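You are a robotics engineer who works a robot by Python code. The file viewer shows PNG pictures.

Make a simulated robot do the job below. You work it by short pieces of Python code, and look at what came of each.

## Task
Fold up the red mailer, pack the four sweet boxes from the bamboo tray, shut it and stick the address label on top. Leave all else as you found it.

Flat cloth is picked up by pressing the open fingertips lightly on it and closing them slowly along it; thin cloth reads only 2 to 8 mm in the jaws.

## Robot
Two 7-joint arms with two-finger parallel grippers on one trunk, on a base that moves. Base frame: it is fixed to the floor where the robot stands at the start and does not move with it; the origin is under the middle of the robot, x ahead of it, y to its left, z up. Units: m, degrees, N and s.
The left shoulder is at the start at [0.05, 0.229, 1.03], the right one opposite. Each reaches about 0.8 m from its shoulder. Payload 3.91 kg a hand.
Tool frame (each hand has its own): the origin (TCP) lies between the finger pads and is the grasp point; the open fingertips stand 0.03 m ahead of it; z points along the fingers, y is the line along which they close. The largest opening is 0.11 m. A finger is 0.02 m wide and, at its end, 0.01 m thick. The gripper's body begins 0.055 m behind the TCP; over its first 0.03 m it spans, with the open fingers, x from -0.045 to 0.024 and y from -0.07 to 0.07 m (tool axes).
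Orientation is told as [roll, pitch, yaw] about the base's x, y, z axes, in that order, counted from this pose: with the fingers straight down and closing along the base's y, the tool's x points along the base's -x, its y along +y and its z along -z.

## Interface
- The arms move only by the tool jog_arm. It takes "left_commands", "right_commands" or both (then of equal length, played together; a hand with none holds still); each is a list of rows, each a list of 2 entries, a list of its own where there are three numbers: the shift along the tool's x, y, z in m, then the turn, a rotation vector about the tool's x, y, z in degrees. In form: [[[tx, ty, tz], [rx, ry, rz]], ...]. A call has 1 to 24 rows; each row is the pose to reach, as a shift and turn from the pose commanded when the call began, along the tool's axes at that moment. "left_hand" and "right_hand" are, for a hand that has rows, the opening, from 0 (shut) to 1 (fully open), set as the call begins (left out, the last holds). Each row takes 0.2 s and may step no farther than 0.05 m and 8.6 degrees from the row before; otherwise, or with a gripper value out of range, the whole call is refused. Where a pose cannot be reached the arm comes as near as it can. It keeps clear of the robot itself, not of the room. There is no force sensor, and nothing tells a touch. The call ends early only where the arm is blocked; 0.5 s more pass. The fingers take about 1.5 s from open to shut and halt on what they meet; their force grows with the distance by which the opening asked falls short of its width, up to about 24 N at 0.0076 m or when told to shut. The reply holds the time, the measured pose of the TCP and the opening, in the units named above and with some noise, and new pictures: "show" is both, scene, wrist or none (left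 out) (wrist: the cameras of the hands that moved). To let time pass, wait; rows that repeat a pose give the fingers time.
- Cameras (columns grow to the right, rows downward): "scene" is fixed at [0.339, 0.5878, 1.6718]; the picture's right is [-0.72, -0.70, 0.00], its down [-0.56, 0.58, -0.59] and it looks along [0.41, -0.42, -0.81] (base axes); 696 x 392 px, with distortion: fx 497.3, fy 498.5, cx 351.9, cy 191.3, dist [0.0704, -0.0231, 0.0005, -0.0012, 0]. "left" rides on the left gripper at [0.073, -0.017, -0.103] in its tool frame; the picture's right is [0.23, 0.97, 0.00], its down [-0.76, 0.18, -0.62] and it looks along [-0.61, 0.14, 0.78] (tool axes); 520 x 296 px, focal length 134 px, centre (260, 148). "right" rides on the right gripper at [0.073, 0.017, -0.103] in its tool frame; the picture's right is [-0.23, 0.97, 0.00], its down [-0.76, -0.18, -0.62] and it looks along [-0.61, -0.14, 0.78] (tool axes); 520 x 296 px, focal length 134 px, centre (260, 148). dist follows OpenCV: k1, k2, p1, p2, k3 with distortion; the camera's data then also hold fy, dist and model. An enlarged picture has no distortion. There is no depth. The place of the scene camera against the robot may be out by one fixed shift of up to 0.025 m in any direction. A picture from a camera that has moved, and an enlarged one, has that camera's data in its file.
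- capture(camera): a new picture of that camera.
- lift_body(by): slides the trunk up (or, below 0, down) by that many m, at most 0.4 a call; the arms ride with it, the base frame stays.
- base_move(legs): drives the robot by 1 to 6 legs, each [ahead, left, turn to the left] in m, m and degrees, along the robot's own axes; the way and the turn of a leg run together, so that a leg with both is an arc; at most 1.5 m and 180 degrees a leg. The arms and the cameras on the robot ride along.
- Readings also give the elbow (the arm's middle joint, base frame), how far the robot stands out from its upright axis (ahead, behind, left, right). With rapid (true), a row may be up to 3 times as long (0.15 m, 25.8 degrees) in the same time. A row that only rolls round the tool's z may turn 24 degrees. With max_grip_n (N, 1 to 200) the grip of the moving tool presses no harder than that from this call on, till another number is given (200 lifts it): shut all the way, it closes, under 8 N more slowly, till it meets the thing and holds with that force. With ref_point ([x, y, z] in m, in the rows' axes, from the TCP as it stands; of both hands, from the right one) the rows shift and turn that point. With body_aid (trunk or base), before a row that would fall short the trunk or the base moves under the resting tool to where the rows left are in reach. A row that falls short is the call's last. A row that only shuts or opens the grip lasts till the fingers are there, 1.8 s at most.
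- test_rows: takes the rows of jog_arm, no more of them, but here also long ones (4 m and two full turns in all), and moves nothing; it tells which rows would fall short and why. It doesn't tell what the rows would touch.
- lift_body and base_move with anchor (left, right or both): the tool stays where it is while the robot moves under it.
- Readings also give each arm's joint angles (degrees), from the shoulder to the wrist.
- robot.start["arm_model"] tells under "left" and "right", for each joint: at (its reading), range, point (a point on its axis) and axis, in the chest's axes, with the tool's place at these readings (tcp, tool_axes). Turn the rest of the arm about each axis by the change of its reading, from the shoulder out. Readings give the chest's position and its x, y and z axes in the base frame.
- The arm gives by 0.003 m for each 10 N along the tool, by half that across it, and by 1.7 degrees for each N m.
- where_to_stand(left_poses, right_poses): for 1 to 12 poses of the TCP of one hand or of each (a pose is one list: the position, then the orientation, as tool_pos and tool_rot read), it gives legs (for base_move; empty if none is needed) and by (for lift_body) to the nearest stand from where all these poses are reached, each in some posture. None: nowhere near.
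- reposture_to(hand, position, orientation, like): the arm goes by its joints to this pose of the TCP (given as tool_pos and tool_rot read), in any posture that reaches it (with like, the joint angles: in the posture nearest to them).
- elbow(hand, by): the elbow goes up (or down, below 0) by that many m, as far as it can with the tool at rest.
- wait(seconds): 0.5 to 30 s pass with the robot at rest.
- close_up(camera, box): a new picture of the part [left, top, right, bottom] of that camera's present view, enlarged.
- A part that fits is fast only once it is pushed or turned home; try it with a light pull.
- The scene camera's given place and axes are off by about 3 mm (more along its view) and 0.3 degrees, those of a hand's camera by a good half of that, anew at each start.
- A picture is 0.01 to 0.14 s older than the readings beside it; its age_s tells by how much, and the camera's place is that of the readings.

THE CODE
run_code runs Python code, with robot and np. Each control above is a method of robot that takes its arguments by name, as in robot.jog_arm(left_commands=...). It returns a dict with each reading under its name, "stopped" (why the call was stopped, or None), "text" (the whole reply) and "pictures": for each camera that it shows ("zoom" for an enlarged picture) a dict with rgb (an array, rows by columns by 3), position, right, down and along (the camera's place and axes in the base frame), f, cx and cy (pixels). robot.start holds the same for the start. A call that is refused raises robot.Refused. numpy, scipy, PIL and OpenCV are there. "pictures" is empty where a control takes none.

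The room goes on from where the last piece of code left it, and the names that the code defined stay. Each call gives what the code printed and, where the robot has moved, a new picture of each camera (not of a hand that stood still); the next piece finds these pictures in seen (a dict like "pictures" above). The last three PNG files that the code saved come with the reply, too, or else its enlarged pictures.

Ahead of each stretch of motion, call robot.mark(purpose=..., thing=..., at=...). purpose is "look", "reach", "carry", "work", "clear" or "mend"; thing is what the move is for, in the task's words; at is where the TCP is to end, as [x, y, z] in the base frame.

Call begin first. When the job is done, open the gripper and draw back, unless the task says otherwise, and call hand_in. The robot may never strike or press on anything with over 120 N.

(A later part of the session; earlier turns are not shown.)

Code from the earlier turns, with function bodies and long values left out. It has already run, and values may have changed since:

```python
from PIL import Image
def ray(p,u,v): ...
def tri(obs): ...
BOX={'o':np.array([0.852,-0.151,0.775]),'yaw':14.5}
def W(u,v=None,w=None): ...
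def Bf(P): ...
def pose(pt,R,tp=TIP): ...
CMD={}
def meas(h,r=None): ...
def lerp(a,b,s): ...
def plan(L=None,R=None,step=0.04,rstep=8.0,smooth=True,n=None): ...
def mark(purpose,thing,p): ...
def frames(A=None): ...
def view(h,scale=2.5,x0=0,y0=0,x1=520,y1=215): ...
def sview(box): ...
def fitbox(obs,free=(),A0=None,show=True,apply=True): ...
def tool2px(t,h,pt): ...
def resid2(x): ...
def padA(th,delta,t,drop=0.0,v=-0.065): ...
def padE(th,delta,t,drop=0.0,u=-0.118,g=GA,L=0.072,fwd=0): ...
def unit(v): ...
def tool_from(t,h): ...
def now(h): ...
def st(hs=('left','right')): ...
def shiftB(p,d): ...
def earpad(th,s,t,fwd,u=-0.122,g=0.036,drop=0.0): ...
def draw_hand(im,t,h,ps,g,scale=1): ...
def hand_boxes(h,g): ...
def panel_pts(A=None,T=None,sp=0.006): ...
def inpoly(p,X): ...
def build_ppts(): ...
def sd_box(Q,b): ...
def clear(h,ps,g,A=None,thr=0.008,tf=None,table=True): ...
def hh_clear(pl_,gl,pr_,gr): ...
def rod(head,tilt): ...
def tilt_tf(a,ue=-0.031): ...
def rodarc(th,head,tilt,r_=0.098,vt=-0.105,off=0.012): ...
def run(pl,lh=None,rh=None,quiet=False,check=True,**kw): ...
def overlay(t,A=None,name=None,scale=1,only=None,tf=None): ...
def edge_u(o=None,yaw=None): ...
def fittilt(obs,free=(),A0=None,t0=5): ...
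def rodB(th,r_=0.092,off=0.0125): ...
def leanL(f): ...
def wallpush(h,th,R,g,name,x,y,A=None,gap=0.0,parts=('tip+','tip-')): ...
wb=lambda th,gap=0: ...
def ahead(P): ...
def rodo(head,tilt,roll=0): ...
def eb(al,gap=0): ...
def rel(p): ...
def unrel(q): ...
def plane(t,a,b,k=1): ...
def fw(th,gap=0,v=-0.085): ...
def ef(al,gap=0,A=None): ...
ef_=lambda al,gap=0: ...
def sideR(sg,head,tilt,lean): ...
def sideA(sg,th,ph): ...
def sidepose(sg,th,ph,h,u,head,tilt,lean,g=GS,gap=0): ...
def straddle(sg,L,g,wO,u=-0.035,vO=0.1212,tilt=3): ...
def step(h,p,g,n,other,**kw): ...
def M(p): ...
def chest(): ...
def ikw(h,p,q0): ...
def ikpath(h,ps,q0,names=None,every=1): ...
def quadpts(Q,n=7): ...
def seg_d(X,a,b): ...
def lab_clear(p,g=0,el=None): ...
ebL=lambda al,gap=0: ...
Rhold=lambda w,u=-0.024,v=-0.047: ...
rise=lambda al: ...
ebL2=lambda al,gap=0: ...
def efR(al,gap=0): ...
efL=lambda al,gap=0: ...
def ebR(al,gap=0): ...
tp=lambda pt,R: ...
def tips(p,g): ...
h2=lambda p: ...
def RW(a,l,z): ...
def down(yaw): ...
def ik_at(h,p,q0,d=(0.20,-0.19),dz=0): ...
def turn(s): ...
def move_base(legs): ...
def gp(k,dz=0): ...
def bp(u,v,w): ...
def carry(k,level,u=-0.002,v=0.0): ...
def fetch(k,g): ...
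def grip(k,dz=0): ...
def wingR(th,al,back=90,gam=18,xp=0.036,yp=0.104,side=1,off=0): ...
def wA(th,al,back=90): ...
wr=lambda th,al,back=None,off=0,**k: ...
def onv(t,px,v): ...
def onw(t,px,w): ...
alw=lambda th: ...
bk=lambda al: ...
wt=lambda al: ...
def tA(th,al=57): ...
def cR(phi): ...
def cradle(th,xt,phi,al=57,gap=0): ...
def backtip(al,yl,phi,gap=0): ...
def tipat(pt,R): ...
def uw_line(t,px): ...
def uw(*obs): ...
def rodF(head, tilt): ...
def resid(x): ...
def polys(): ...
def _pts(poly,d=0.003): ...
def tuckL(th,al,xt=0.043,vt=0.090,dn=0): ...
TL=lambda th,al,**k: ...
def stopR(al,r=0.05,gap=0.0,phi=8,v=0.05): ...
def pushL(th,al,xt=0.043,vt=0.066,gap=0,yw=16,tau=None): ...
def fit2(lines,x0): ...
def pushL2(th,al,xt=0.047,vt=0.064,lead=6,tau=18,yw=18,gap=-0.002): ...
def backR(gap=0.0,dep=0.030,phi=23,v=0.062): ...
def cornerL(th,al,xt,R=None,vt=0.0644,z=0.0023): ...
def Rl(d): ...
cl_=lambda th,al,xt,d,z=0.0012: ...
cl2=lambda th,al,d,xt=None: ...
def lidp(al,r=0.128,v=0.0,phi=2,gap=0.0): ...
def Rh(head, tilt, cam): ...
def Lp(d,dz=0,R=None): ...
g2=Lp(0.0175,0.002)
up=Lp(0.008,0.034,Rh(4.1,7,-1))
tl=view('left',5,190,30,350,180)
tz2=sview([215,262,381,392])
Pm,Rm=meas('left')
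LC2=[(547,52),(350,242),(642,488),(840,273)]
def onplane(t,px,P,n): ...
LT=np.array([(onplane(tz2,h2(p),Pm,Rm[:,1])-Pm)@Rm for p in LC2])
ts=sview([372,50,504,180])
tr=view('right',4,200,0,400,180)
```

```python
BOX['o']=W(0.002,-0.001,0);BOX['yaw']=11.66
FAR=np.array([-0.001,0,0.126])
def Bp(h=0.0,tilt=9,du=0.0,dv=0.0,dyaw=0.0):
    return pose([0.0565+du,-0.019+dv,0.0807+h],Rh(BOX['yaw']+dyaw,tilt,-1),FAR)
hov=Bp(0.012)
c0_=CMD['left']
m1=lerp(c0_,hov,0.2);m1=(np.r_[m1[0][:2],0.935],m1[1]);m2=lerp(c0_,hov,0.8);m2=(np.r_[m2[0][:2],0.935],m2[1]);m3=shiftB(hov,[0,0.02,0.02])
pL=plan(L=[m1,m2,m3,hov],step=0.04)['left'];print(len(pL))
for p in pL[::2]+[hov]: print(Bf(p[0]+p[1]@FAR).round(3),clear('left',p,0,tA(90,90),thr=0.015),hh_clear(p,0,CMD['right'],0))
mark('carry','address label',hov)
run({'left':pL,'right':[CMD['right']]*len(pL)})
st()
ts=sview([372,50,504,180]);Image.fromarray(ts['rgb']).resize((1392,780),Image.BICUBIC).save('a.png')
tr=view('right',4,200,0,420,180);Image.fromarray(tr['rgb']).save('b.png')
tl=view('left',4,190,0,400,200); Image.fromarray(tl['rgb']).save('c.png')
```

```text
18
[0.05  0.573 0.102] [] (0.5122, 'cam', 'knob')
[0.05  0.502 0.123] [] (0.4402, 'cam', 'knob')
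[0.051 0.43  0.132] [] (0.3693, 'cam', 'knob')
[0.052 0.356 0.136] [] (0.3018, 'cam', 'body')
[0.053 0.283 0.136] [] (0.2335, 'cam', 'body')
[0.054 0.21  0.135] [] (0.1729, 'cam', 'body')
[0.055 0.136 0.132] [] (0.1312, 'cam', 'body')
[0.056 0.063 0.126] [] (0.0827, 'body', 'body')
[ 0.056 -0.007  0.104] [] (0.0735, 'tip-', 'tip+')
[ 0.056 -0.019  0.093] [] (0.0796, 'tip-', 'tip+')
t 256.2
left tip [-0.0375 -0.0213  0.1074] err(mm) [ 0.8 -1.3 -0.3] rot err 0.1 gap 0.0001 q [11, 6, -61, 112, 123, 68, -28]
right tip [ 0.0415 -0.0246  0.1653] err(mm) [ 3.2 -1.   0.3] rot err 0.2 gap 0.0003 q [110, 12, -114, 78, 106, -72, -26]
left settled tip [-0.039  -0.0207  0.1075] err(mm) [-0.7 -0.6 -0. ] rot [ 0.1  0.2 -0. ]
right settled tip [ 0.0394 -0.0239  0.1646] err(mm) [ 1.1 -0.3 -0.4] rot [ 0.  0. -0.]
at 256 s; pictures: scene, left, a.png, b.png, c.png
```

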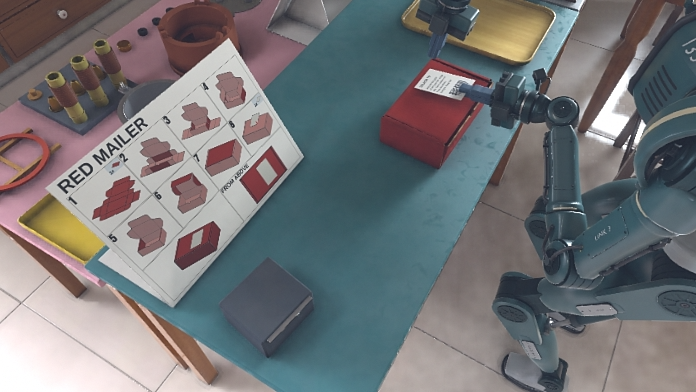

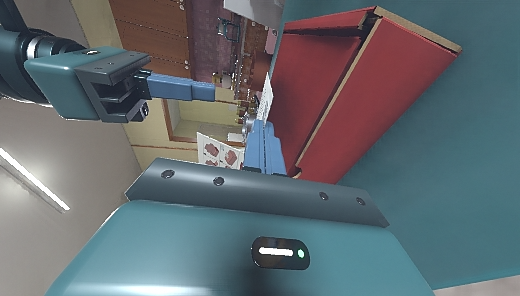

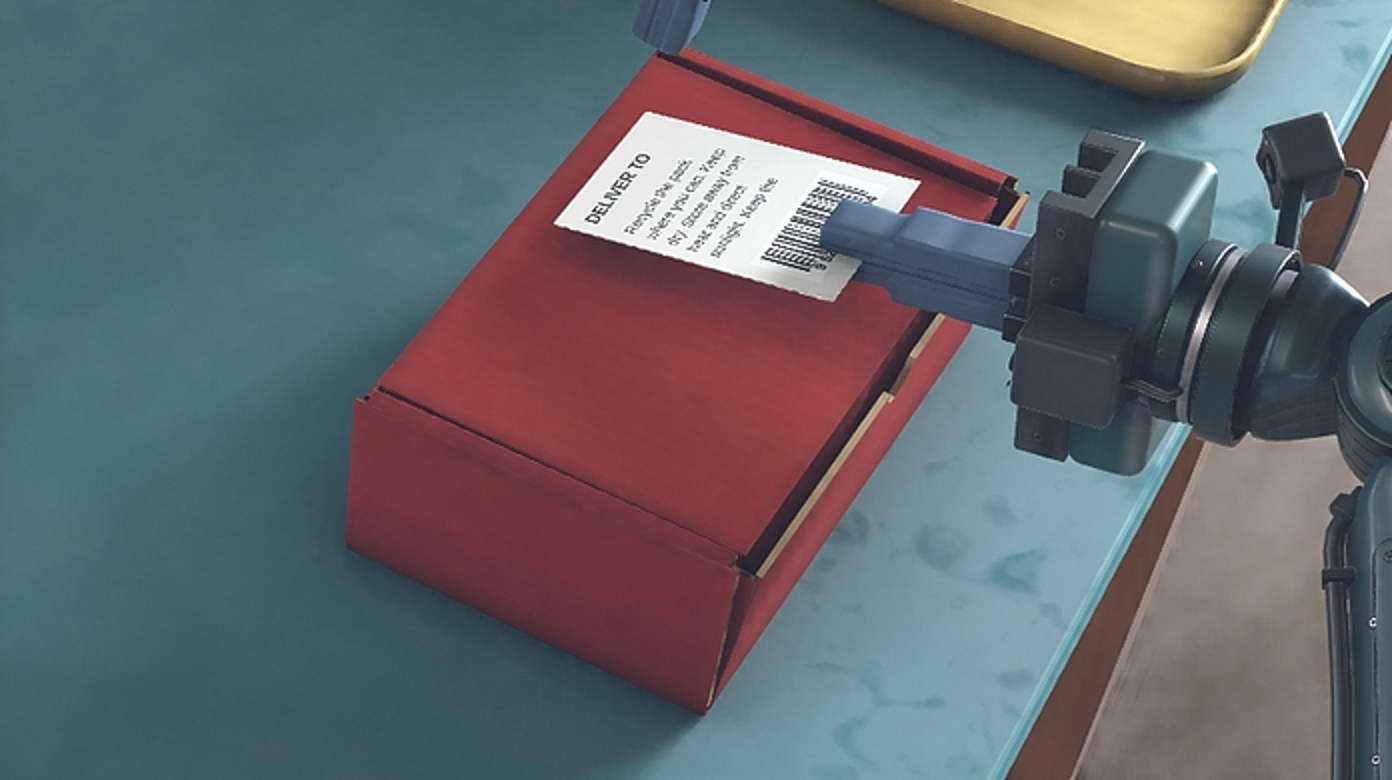

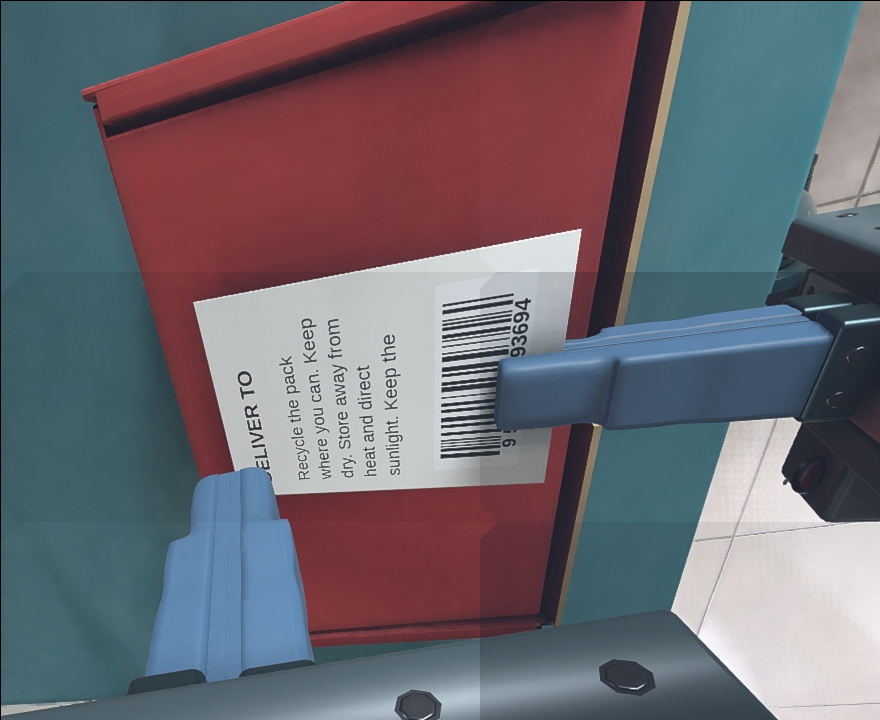

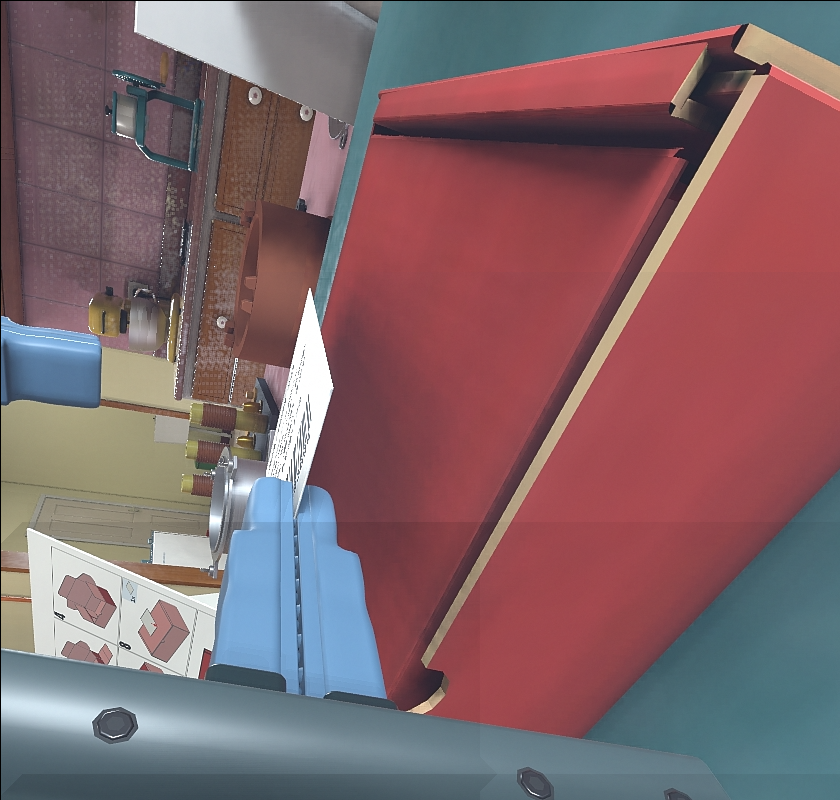

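```python
def T3(n,s=None,r=None,l=None):
    ob=([(ts,*h2(s))] if s else [])+([(tr,*r)] if r else [])+([(tl,*l)] if l else [])
    X,r_=tri(ob);print(n,Bf(X).round(4),np.round(r_,4));return Bf(X)
T3('farR',(646,112),(193,302),(310,288));T3('nearR',(921,182),(582,229),(333,389));T3('nearL',(833,300),(545,482))
T3('lidBR',(657,54),(107,138),(372,135));T3('lidFR',(996,199),None,(679,149));T3('lidFL',(747,555),(539,615));T3('fwR',(1025,194),None,(762,66));T3('notchR',(914,356),None,(429,664))
Pm,Rm=meas('left')
print([Bf(Pm+Rm@np.array([x,0,z])).round(4) for x,z in ((0.0375,0.126),(-0.039,0.126),(0.0375,0.0105),(-0.039,0.0105))])
print(onw(ts,h2((554,225)),0.093))
```

```text
farR [ 0.0568 -0.0629  0.0933] [0.0019 0.0003 0.0019]
nearR [-0.0567 -0.0627  0.1115] [0.0017 0.0004 0.0017]
nearL [-0.0557  0.0123  0.113 ] [0. 0.]
lidBR [ 0.0746 -0.1108  0.0803] [0.0027 0.0006 0.0023]
lidFR [-0.0754 -0.11    0.0772] [0.0012 0.0012]
lidFL [-0.0742  0.1101  0.0775] [0.0005 0.0005]
fwR [-0.084  -0.1177  0.0785] [0.0009 0.0009]
notchR [-0.085  -0.0121  0.0781] [0.0015 0.0015]
[array([ 0.0573, -0.0587,  0.0921]), array([0.0573, 0.0178, 0.0922]), array([-0.0567, -0.0588,  0.1104]), array([-0.0568,  0.0177,  0.1105])]
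[0.0581 0.0112 0.093 ]
at 256 s; pictures: none, as the robot has not moved
```

```python
pb=Bp(-0.001,dv=0.005)
def Rp(u,w,v=-0.019,phi=0): return pose([u,v,w],cR(phi))
pin=Rp(0.039,0.0842)
pL=plan(L=[Bp(0.005,dv=0.005),pb],n=3)['left'];pR=plan(R=[Rp(0.039,0.11,phi=2),Rp(0.039,0.092)],n=4)['right']+[Rp(0.039,0.087),pin]
print(clear('left',pb,0.008,tA(90,91),thr=0.01),hh_clear(pb,0.01,pin,0))
mark('carry','address label',pb)
run({'left':pL+[pb]*3,'right':pR})
st()
ts=sview([372,50,504,180]);Image.fromarray(ts['rgb']).resize((1392,780),Image.BICUBIC).save('a.png')
tr=view('right',3,180,0,480,200);Image.fromarray(tr['rgb']).save('b.png')
tl=view('left',6,215,40,335,180); Image.fromarray(tl['rgb']).save('c.png')
```

```text
[('front', 'fing+', 1.4), ('lid', 'tip+', 2.2), ('lid', 'fing+', 0.5), ('tuck', 'fing+', 3.1)] (0.0564, 'fing-', 'body')
t 257.6
left tip [-0.0382 -0.0167  0.0945] err(mm) [ 0.2 -1.7 -0.2] rot err 0.1 gap 0.0001 q [10, 8, -60, 111, 122, 67, -26]
right tip [ 0.0402 -0.0205  0.0846] err(mm) [ 1.2 -1.5  0.4] rot err 0.1 gap 0.0003 q [99, 8, -115, 68, 108, -72, -32]
left settled tip [-0.0393 -0.0147  0.095 ] err(mm) [-1.   0.4  0.3] rot [ 0.1 -0.  -0.2]
right settled tip [ 0.04   -0.0175  0.0845] err(mm) [1.  1.5 0.3] rot [0. 0. 0.]
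at 258 s; pictures: scene, right, left, a.png, b.png, c.png
```

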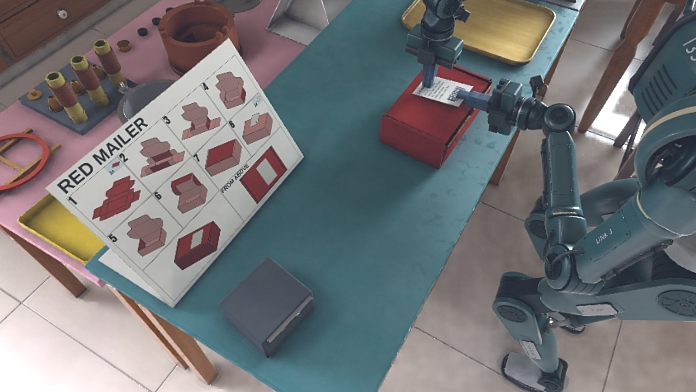

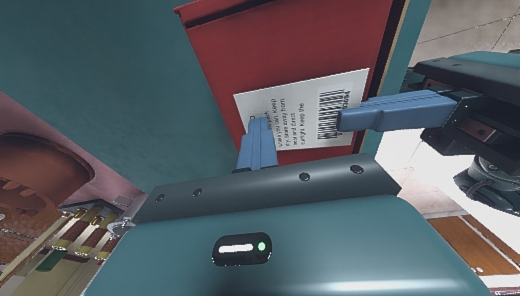

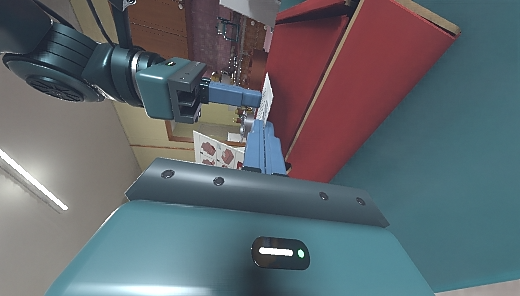

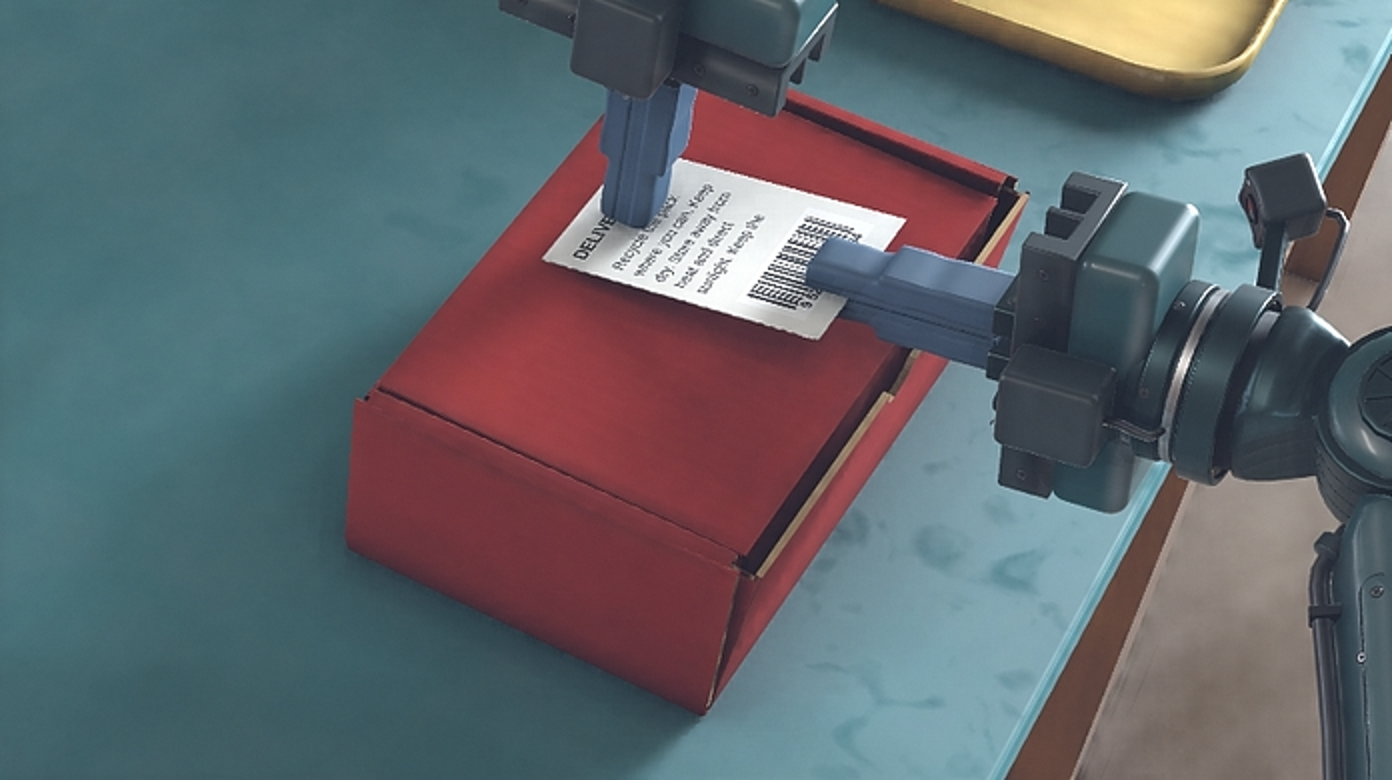

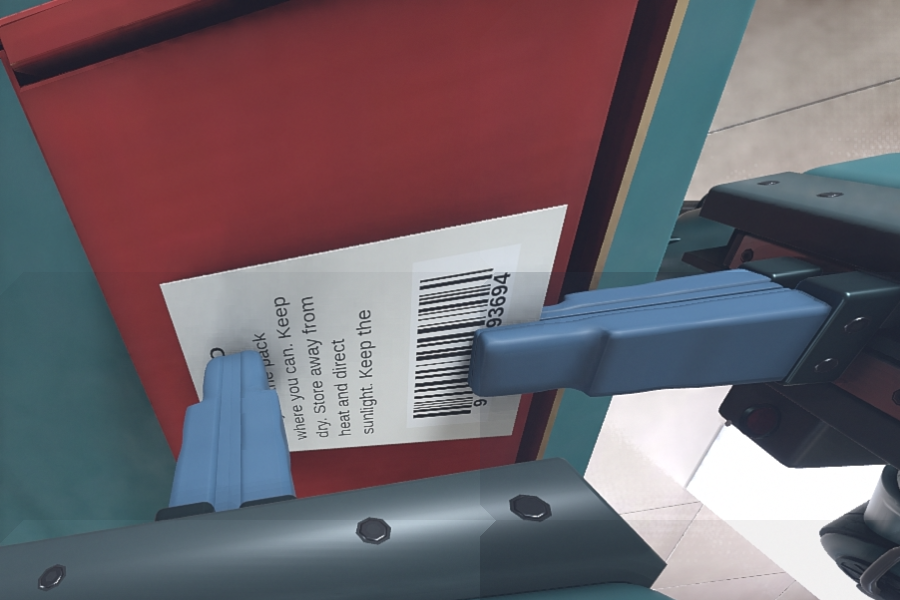

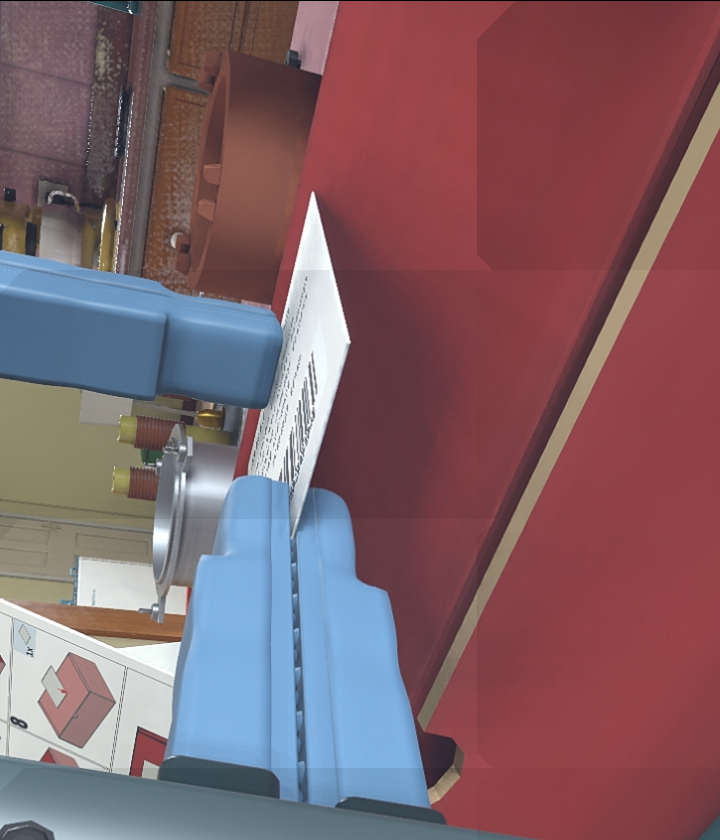

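```python
T3('farR',None,(160,283),(313,191));T3('nearR',(908,218),(567,205),(351,342));T3('nearL',(820,340),(512,435));print(onw(ts,h2((542,260)),0.0805))
pin2=Rp(0.039,0.0800)
mark('work','address label',pin2)
run({'left':[pb]*2,'right':[Rp(0.039,0.0815),pin2]})
o1=shiftB(pb,[0,0,0.002])
mark('clear','address label',shiftB(pb,[-0.06,0,0.012]))
back=lambda d:(o1[0]-o1[1][:,2]*d,o1[1])
run({'left':[o1,o1,o1,back(0.006),back(0.015),back(0.026),back(0.042),back(0.06)],'right':[pin2]*4+[Rp(0.039,0.079),Rp(0.039,0.0775),Rp(0.039,0.0765),Rp(0.039,0.0765)]},lh=0.007)
st()
ts=sview([372,50,504,180]);Image.fromarray(ts['rgb']).resize((1392,780),Image.BICUBIC).save('a.png')
tr=view('right',3,180,0,480,200);Image.fromarray(tr['rgb']).save('b.png')
tl=view('left',5,215,0,395,180); Image.fromarray(tl['rgb']).save('c.png')
```

```text
farR [ 0.0577 -0.0556  0.08  ] [0.0003 0.0003]
nearR [-0.056  -0.0557  0.0984] [0.0024 0.0019 0.0014]
nearL [-0.0553  0.0204  0.0993] [0.0014 0.0014]
[0.0582 0.0182 0.0805]
t 258.1
left tip [-0.0382 -0.0167  0.0943] err(mm) [ 0.2 -1.7 -0.4] rot err 0.1 gap 0.0001 q [10, 8, -60, 111, 122, 67, -25]
right tip [ 0.0396 -0.0207  0.0836] err(mm) [ 0.5 -1.7  3.6] rot err 0.1 gap 0.0003 q [99, 8, -115, 68, 108, -72, -32]
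t 260.1
left tip [-0.0973 -0.015   0.1046] err(mm) [ 0.3  0.1 -1.6] rot err 0.3 gap 0.008 q [10, 12, -71, 119, 119, 78, -24]
right tip [ 0.0393 -0.0198  0.079 ] err(mm) [ 0.2 -0.8  2.5] rot err 0.2 gap 0.0003 q [98, 8, -115, 68, 108, -71, -32]
left settled tip [-0.0987 -0.015   0.1036] err(mm) [-1.1  0.1 -2.5] rot [ 0.1  0.  -0.3]
right settled tip [ 0.0384 -0.0179  0.0796] err(mm) [-0.7  1.1  3.1] rot [-0.  -0.2  0. ]
at 260 s; pictures: scene, right, left, a.png, b.png, c.png
```

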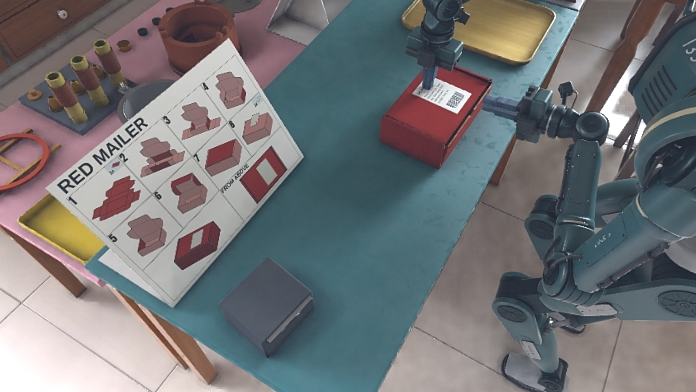

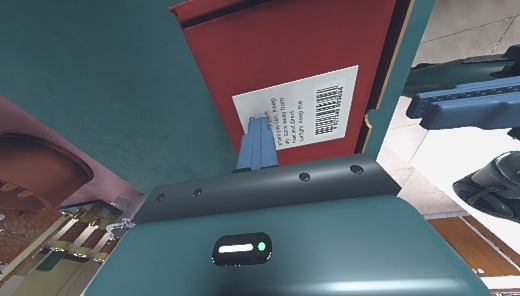

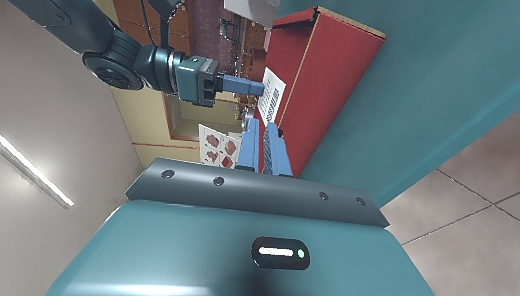

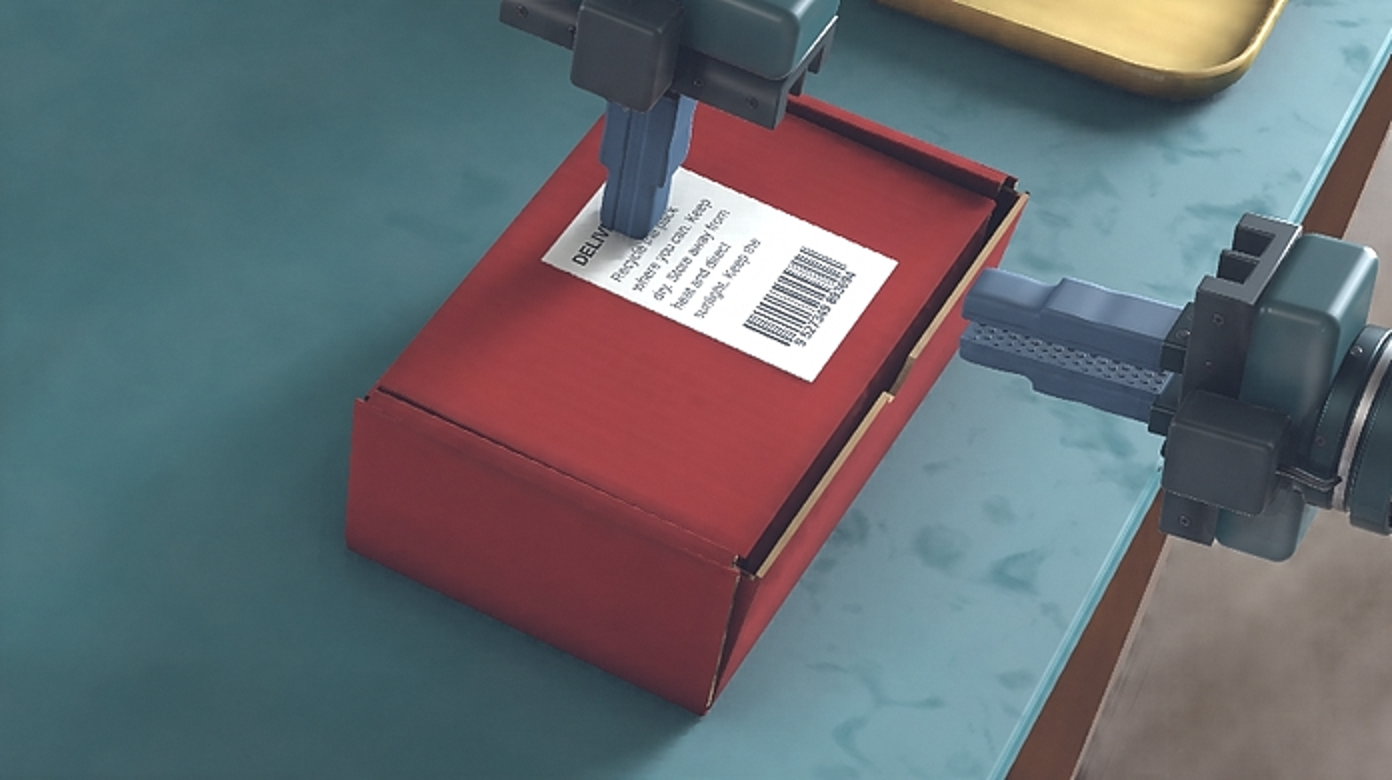

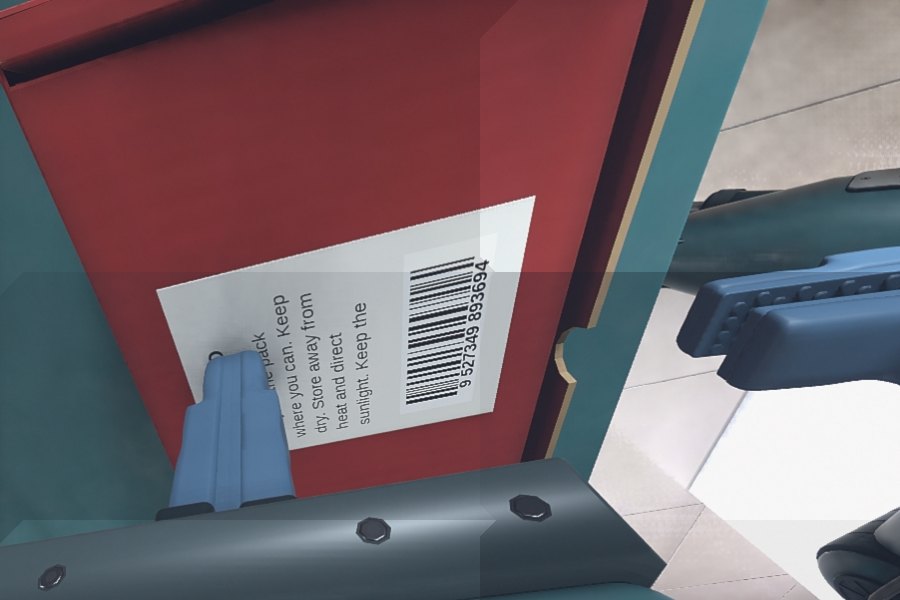

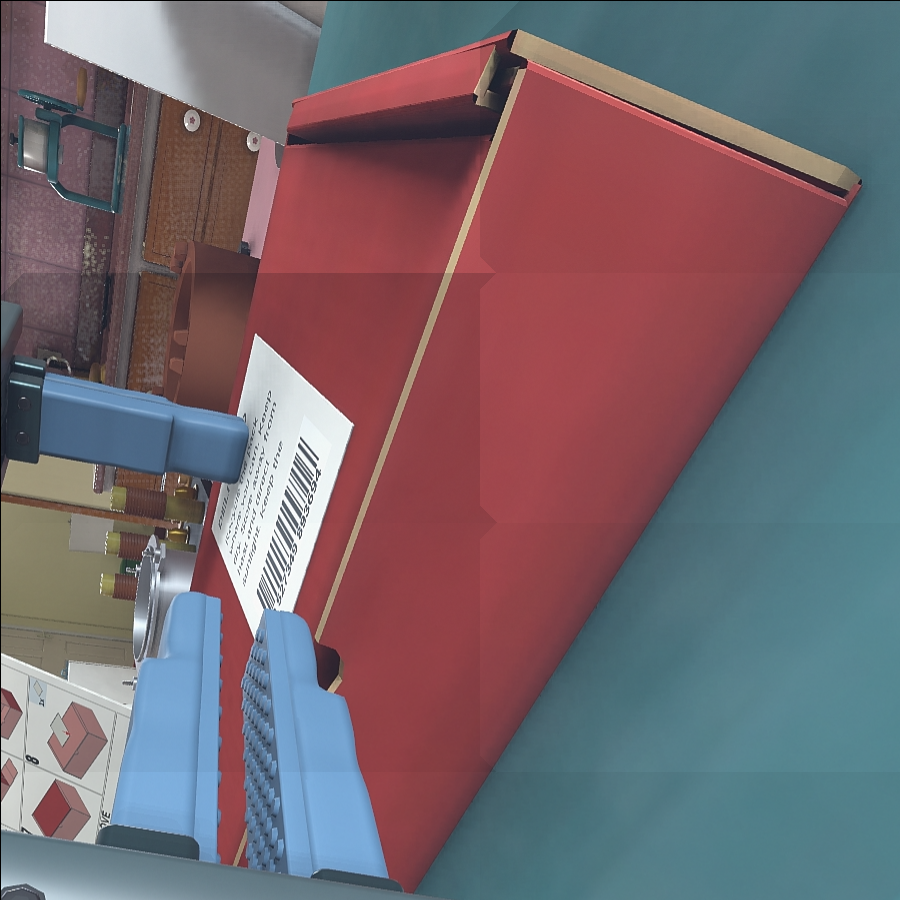

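```python
T3('farR',None,(156,290),(256,334));T3('nearR',(899,262),(535,196),(354,425));T3('nearL',(813,382),(494,411));print(onw(ts,h2((542,260)),0.0805))
T3('lidFR',(993,203),None,(487,137));T3('fwR top',(1025,194),None,(521,66));T3('fwR foot',(971,329),None,(848,203))
print(onv(tl,(526,64),-0.117),onv(tl,(847,203),-0.117),onv(tl,(510,55),-0.121),onv(tl,(851,190),-0.121))
```

```text
farR [ 0.0574 -0.055   0.0784] [0.0003 0.0003]
nearR [-0.0578 -0.0556  0.077 ] [0.0019 0.0012 0.0015]
nearL [-0.0571  0.0202  0.0785] [0.0006 0.0006]
[0.0582 0.0182 0.0805]
lidFR [-0.0746 -0.1093  0.0757] [0.0009 0.0009]
fwR top [-0.0839 -0.1172  0.0786] [0.0011 0.0011]
fwR foot [-0.0791 -0.1174  0.0022] [0.0018 0.0018]
[-0.084  -0.117   0.0769] [-0.0772 -0.117  -0.0016] [-0.0653 -0.121   0.0719] [-0.0663 -0.121  -0.0111]
at 260 s; pictures: none, as the robot has not moved
```

```python
Rw=Rh(BOX['yaw'],14,-1);UC=np.array([0,-0.01,0.03])
def Fw(u,w=0.072,v=-0.025): return pose([u,v,w],Rw,UC)
pc=Rp(0.0,0.0738)
pR=[Rp(0.037,0.084),Rp(0.02,0.088),Rp(0.002,0.084),Rp(0.0,0.077),pc]
pL=plan(L=[Fw(-0.103,0.09),Fw(-0.094)],n=5)['left']
for p in pL+[Fw(-0.0775)]: print(clear('left',p,0.0,{**tA(90,92),'front':85},thr=0.012),hh_clear(p,0,pc,0))
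mark('work','address label',pc)
run({'left':pL,'right':pR},lh=0.0)
mark('work','red mailer front wall',Fw(-0.0775))
run({'left':[Fw(-0.087),Fw(-0.081),Fw(-0.0775)],'right':[pc]*3})
st()
ts=sview([372,50,504,180]);Image.fromarray(ts['rgb']).resize((1392,780),Image.BICUBIC).save('a.png')
tr=view('right',3,180,0,480,200);Image.fromarray(tr['rgb']).save('b.png')
```

```text
[] (0.0567, 'tip-', 'body')
[] (0.0677, 'tip-', 'body')
[] (0.0781, 'tip-', 'body')
[('front', 'tip-', 11.9)] (0.0827, 'tip-', 'fing+')
[('front', 'tip-', 10.1)] (0.0814, 'tip-', 'fing+')
[('front', 'tip+', -2.5), ('front', 'tip-', -4.2), ('front', 'fing-', 9.3), ('lid', 'tip-', 2.7), ('tuck', 'tip+', 4.6), ('tuck', 'tip-', 1.9)] (0.0656, 'tip-', 'fing+')
t 261.6
left tip [-0.0963 -0.0258  0.0623] err(mm) [ 0.1 -0.7 -0.1] rot err 0.3 gap 0.0 q [11, 11, -73, 114, 122, 78, -20]
right tip [ 0.0016 -0.0223  0.0797] err(mm) [ 1.4 -3.4  5.9] rot err 0.5 gap 0.0003 q [102, 11, -117, 80, 106, -68, -24]
t 262.4
left tip [-0.0786 -0.0247  0.0622] err(mm) [ 1.3  0.3 -0.2] rot err 0.3 gap 0.0 q [12, 11, -71, 112, 124, 77, -20]
right tip [ 0.0015 -0.0223  0.0797] err(mm) [ 1.3 -3.4  5.9] rot err 0.5 gap 0.0003 q [102, 11, -117, 80, 106, -68, -24]
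left settled tip [-0.0813 -0.0248  0.0626] err(mm) [-1.4  0.3  0.3] rot [ 0.1 -0.2 -0.2]
right settled tip [ 0.0005 -0.0183  0.0775] err(mm) [0.2 0.7 3.7] rot [ 0.  -0.6 -0.1]
at 262 s; pictures: scene, right, left, a.png, b.png
```

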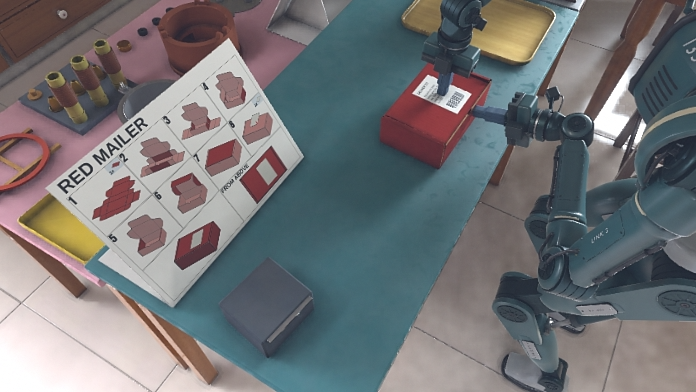

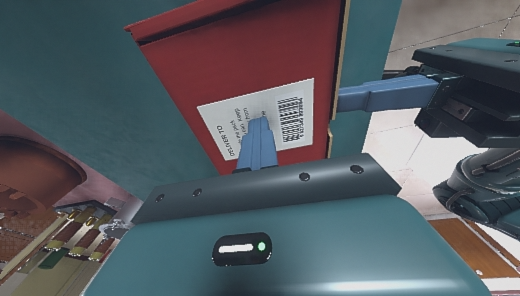

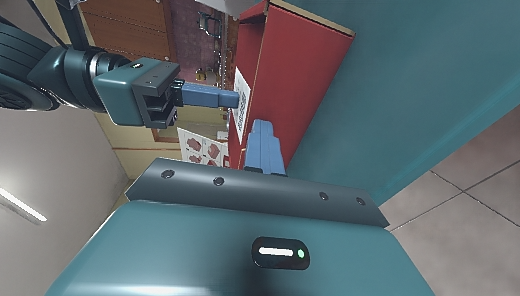

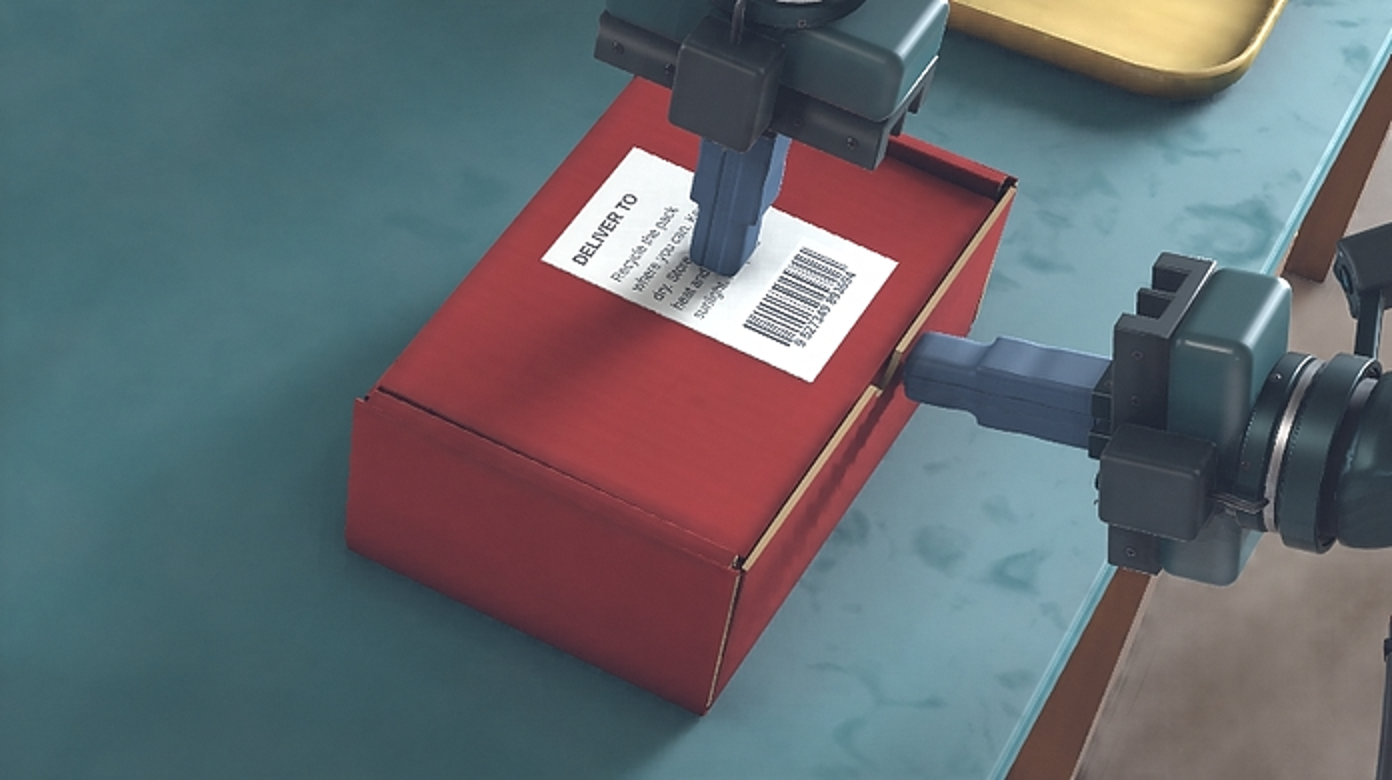

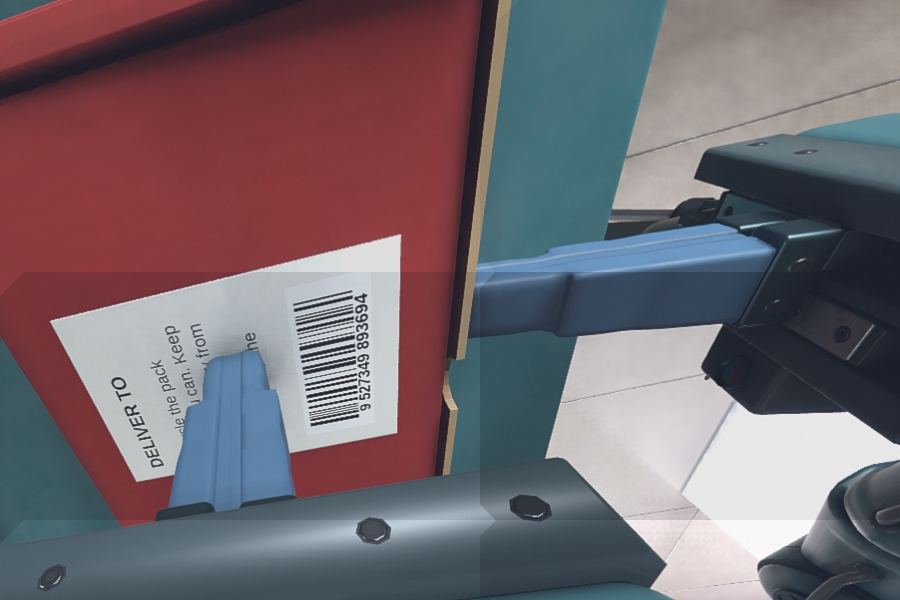

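```python
pn=Rp(-0.038,0.0725)
pR=[Rp(-0.002,0.083),Rp(-0.02,0.087),Rp(-0.036,0.083),Rp(-0.038,0.076),pn,pn]
l_end=pose([-0.108,0.045,0.10],Rh(BOX['yaw']-8,16,-1),UC)
pL=plan(L=[Fw(-0.10,0.073),l_end],n=6)['left']
for p,q in zip(pL,pR): print(clear('left',p,0.0,{**tA(90,92),'front':87},thr=0.012),hh_clear(p,0,q,0))
mark('work','address label',pn)
run({'left':pL,'right':pR})
st()
ts=sview([372,50,504,180]);Image.fromarray(ts['rgb']).resize((1392,780),Image.BICUBIC).save('a.png')
tr=view('right',3,130,0,430,200);Image.fromarray(tr['rgb']).save('b.png')
```

```text
[('front', 'tip+', 10.5), ('front', 'tip-', 7.6)] (0.0774, 'tip-', 'fing+')
[] (0.0702, 'tip-', 'fing+')
[] (0.0553, 'tip-', 'fing+')
[] (0.0564, 'tip-', 'fing+')
[] (0.0582, 'fing-', 'body')
[] (0.0597, 'fing-', 'body')
t 263.9
left tip [-0.11    0.0463  0.0897] err(mm) [ 0.7  1.  -0.9] rot err 0.5 gap 0.0 q [11, 30, -68, 133, 135, 73, -24]
right tip [-0.0358 -0.0199  0.0768] err(mm) [ 2.1 -1.   4.3] rot err 0.4 gap 0.0003 q [103, 13, -117, 90, 104, -66, -16]
left settled tip [-0.1113  0.0467  0.0903] err(mm) [-0.6  1.4 -0.2] rot [ 0.1 -0.2 -0.2]
right settled tip [-0.0375 -0.0187  0.0769] err(mm) [0.4 0.3 4.4] rot [ 0.1 -0.3 -0. ]
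at 264 s; pictures: scene, right, left, a.png, b.png
```

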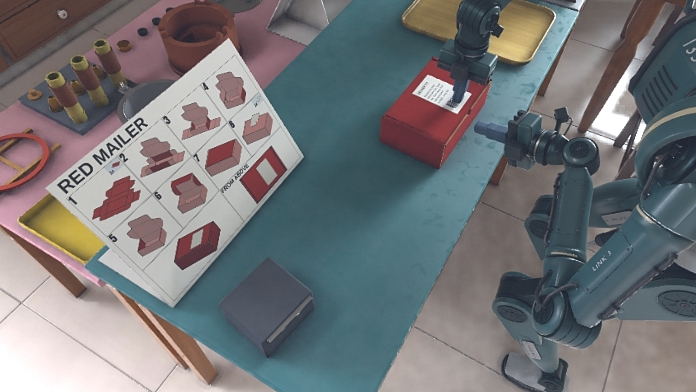

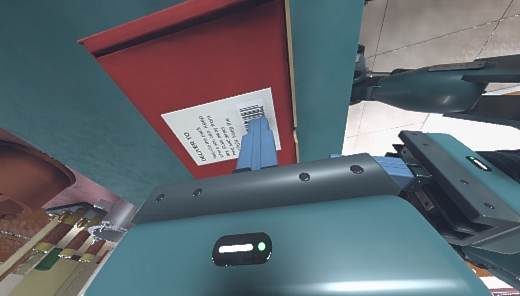

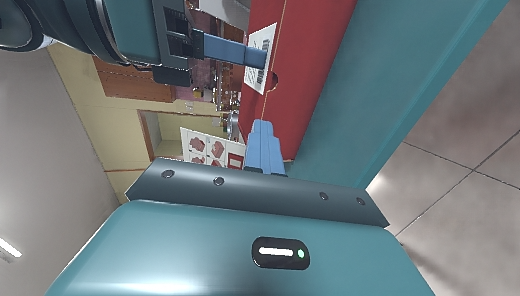

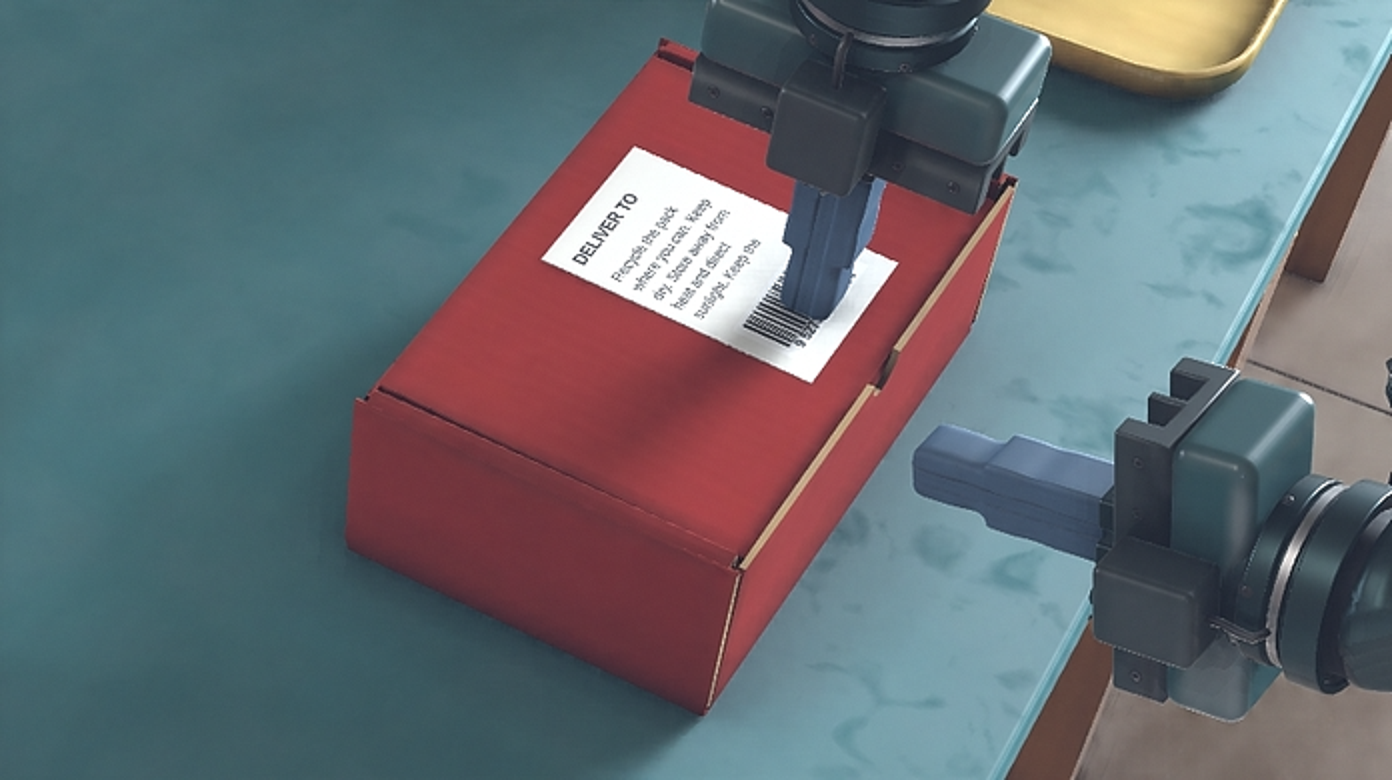

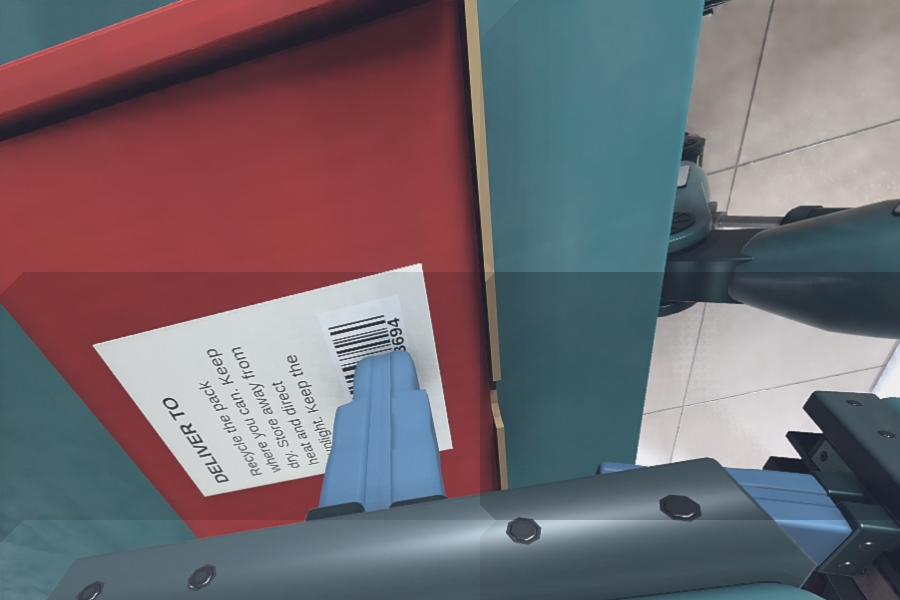

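```python
ts0=ts
pR=[Rp(-0.038,0.0748),Rp(-0.033,0.0750),Rp(-0.028,0.0752),Rp(-0.026,0.084),Rp(-0.026,0.105)]
mark('work','address label',pR[-1])
run({'left':[CMD['left']]*5,'right':pR})
ts=sview([372,50,504,180]);Image.fromarray(ts['rgb']).resize((1392,780),Image.BICUBIC).save('a.png')
d=np.abs(ts['rgb'].astype(int)-ts0['rgb'].astype(int)).sum(2);Image.fromarray(np.clip(d,0,255).astype(np.uint8)).resize((1392,780)).save('b.png')
```

```text
t 265.4
left tip [-0.1096  0.0458  0.0893] err(mm) [ 1.1  0.5 -1.3] rot err 0.5 gap 0.0 q [11, 30, -69, 133, 135, 72, -24]
right tip [-0.0255 -0.0214  0.1048] err(mm) [ 0.4 -2.4 -0.2] rot err 0.2 gap 0.0003 q [105, 13, -116, 88, 107, -69, -19]
at 265 s; pictures: scene, right, a.png, b.png
```

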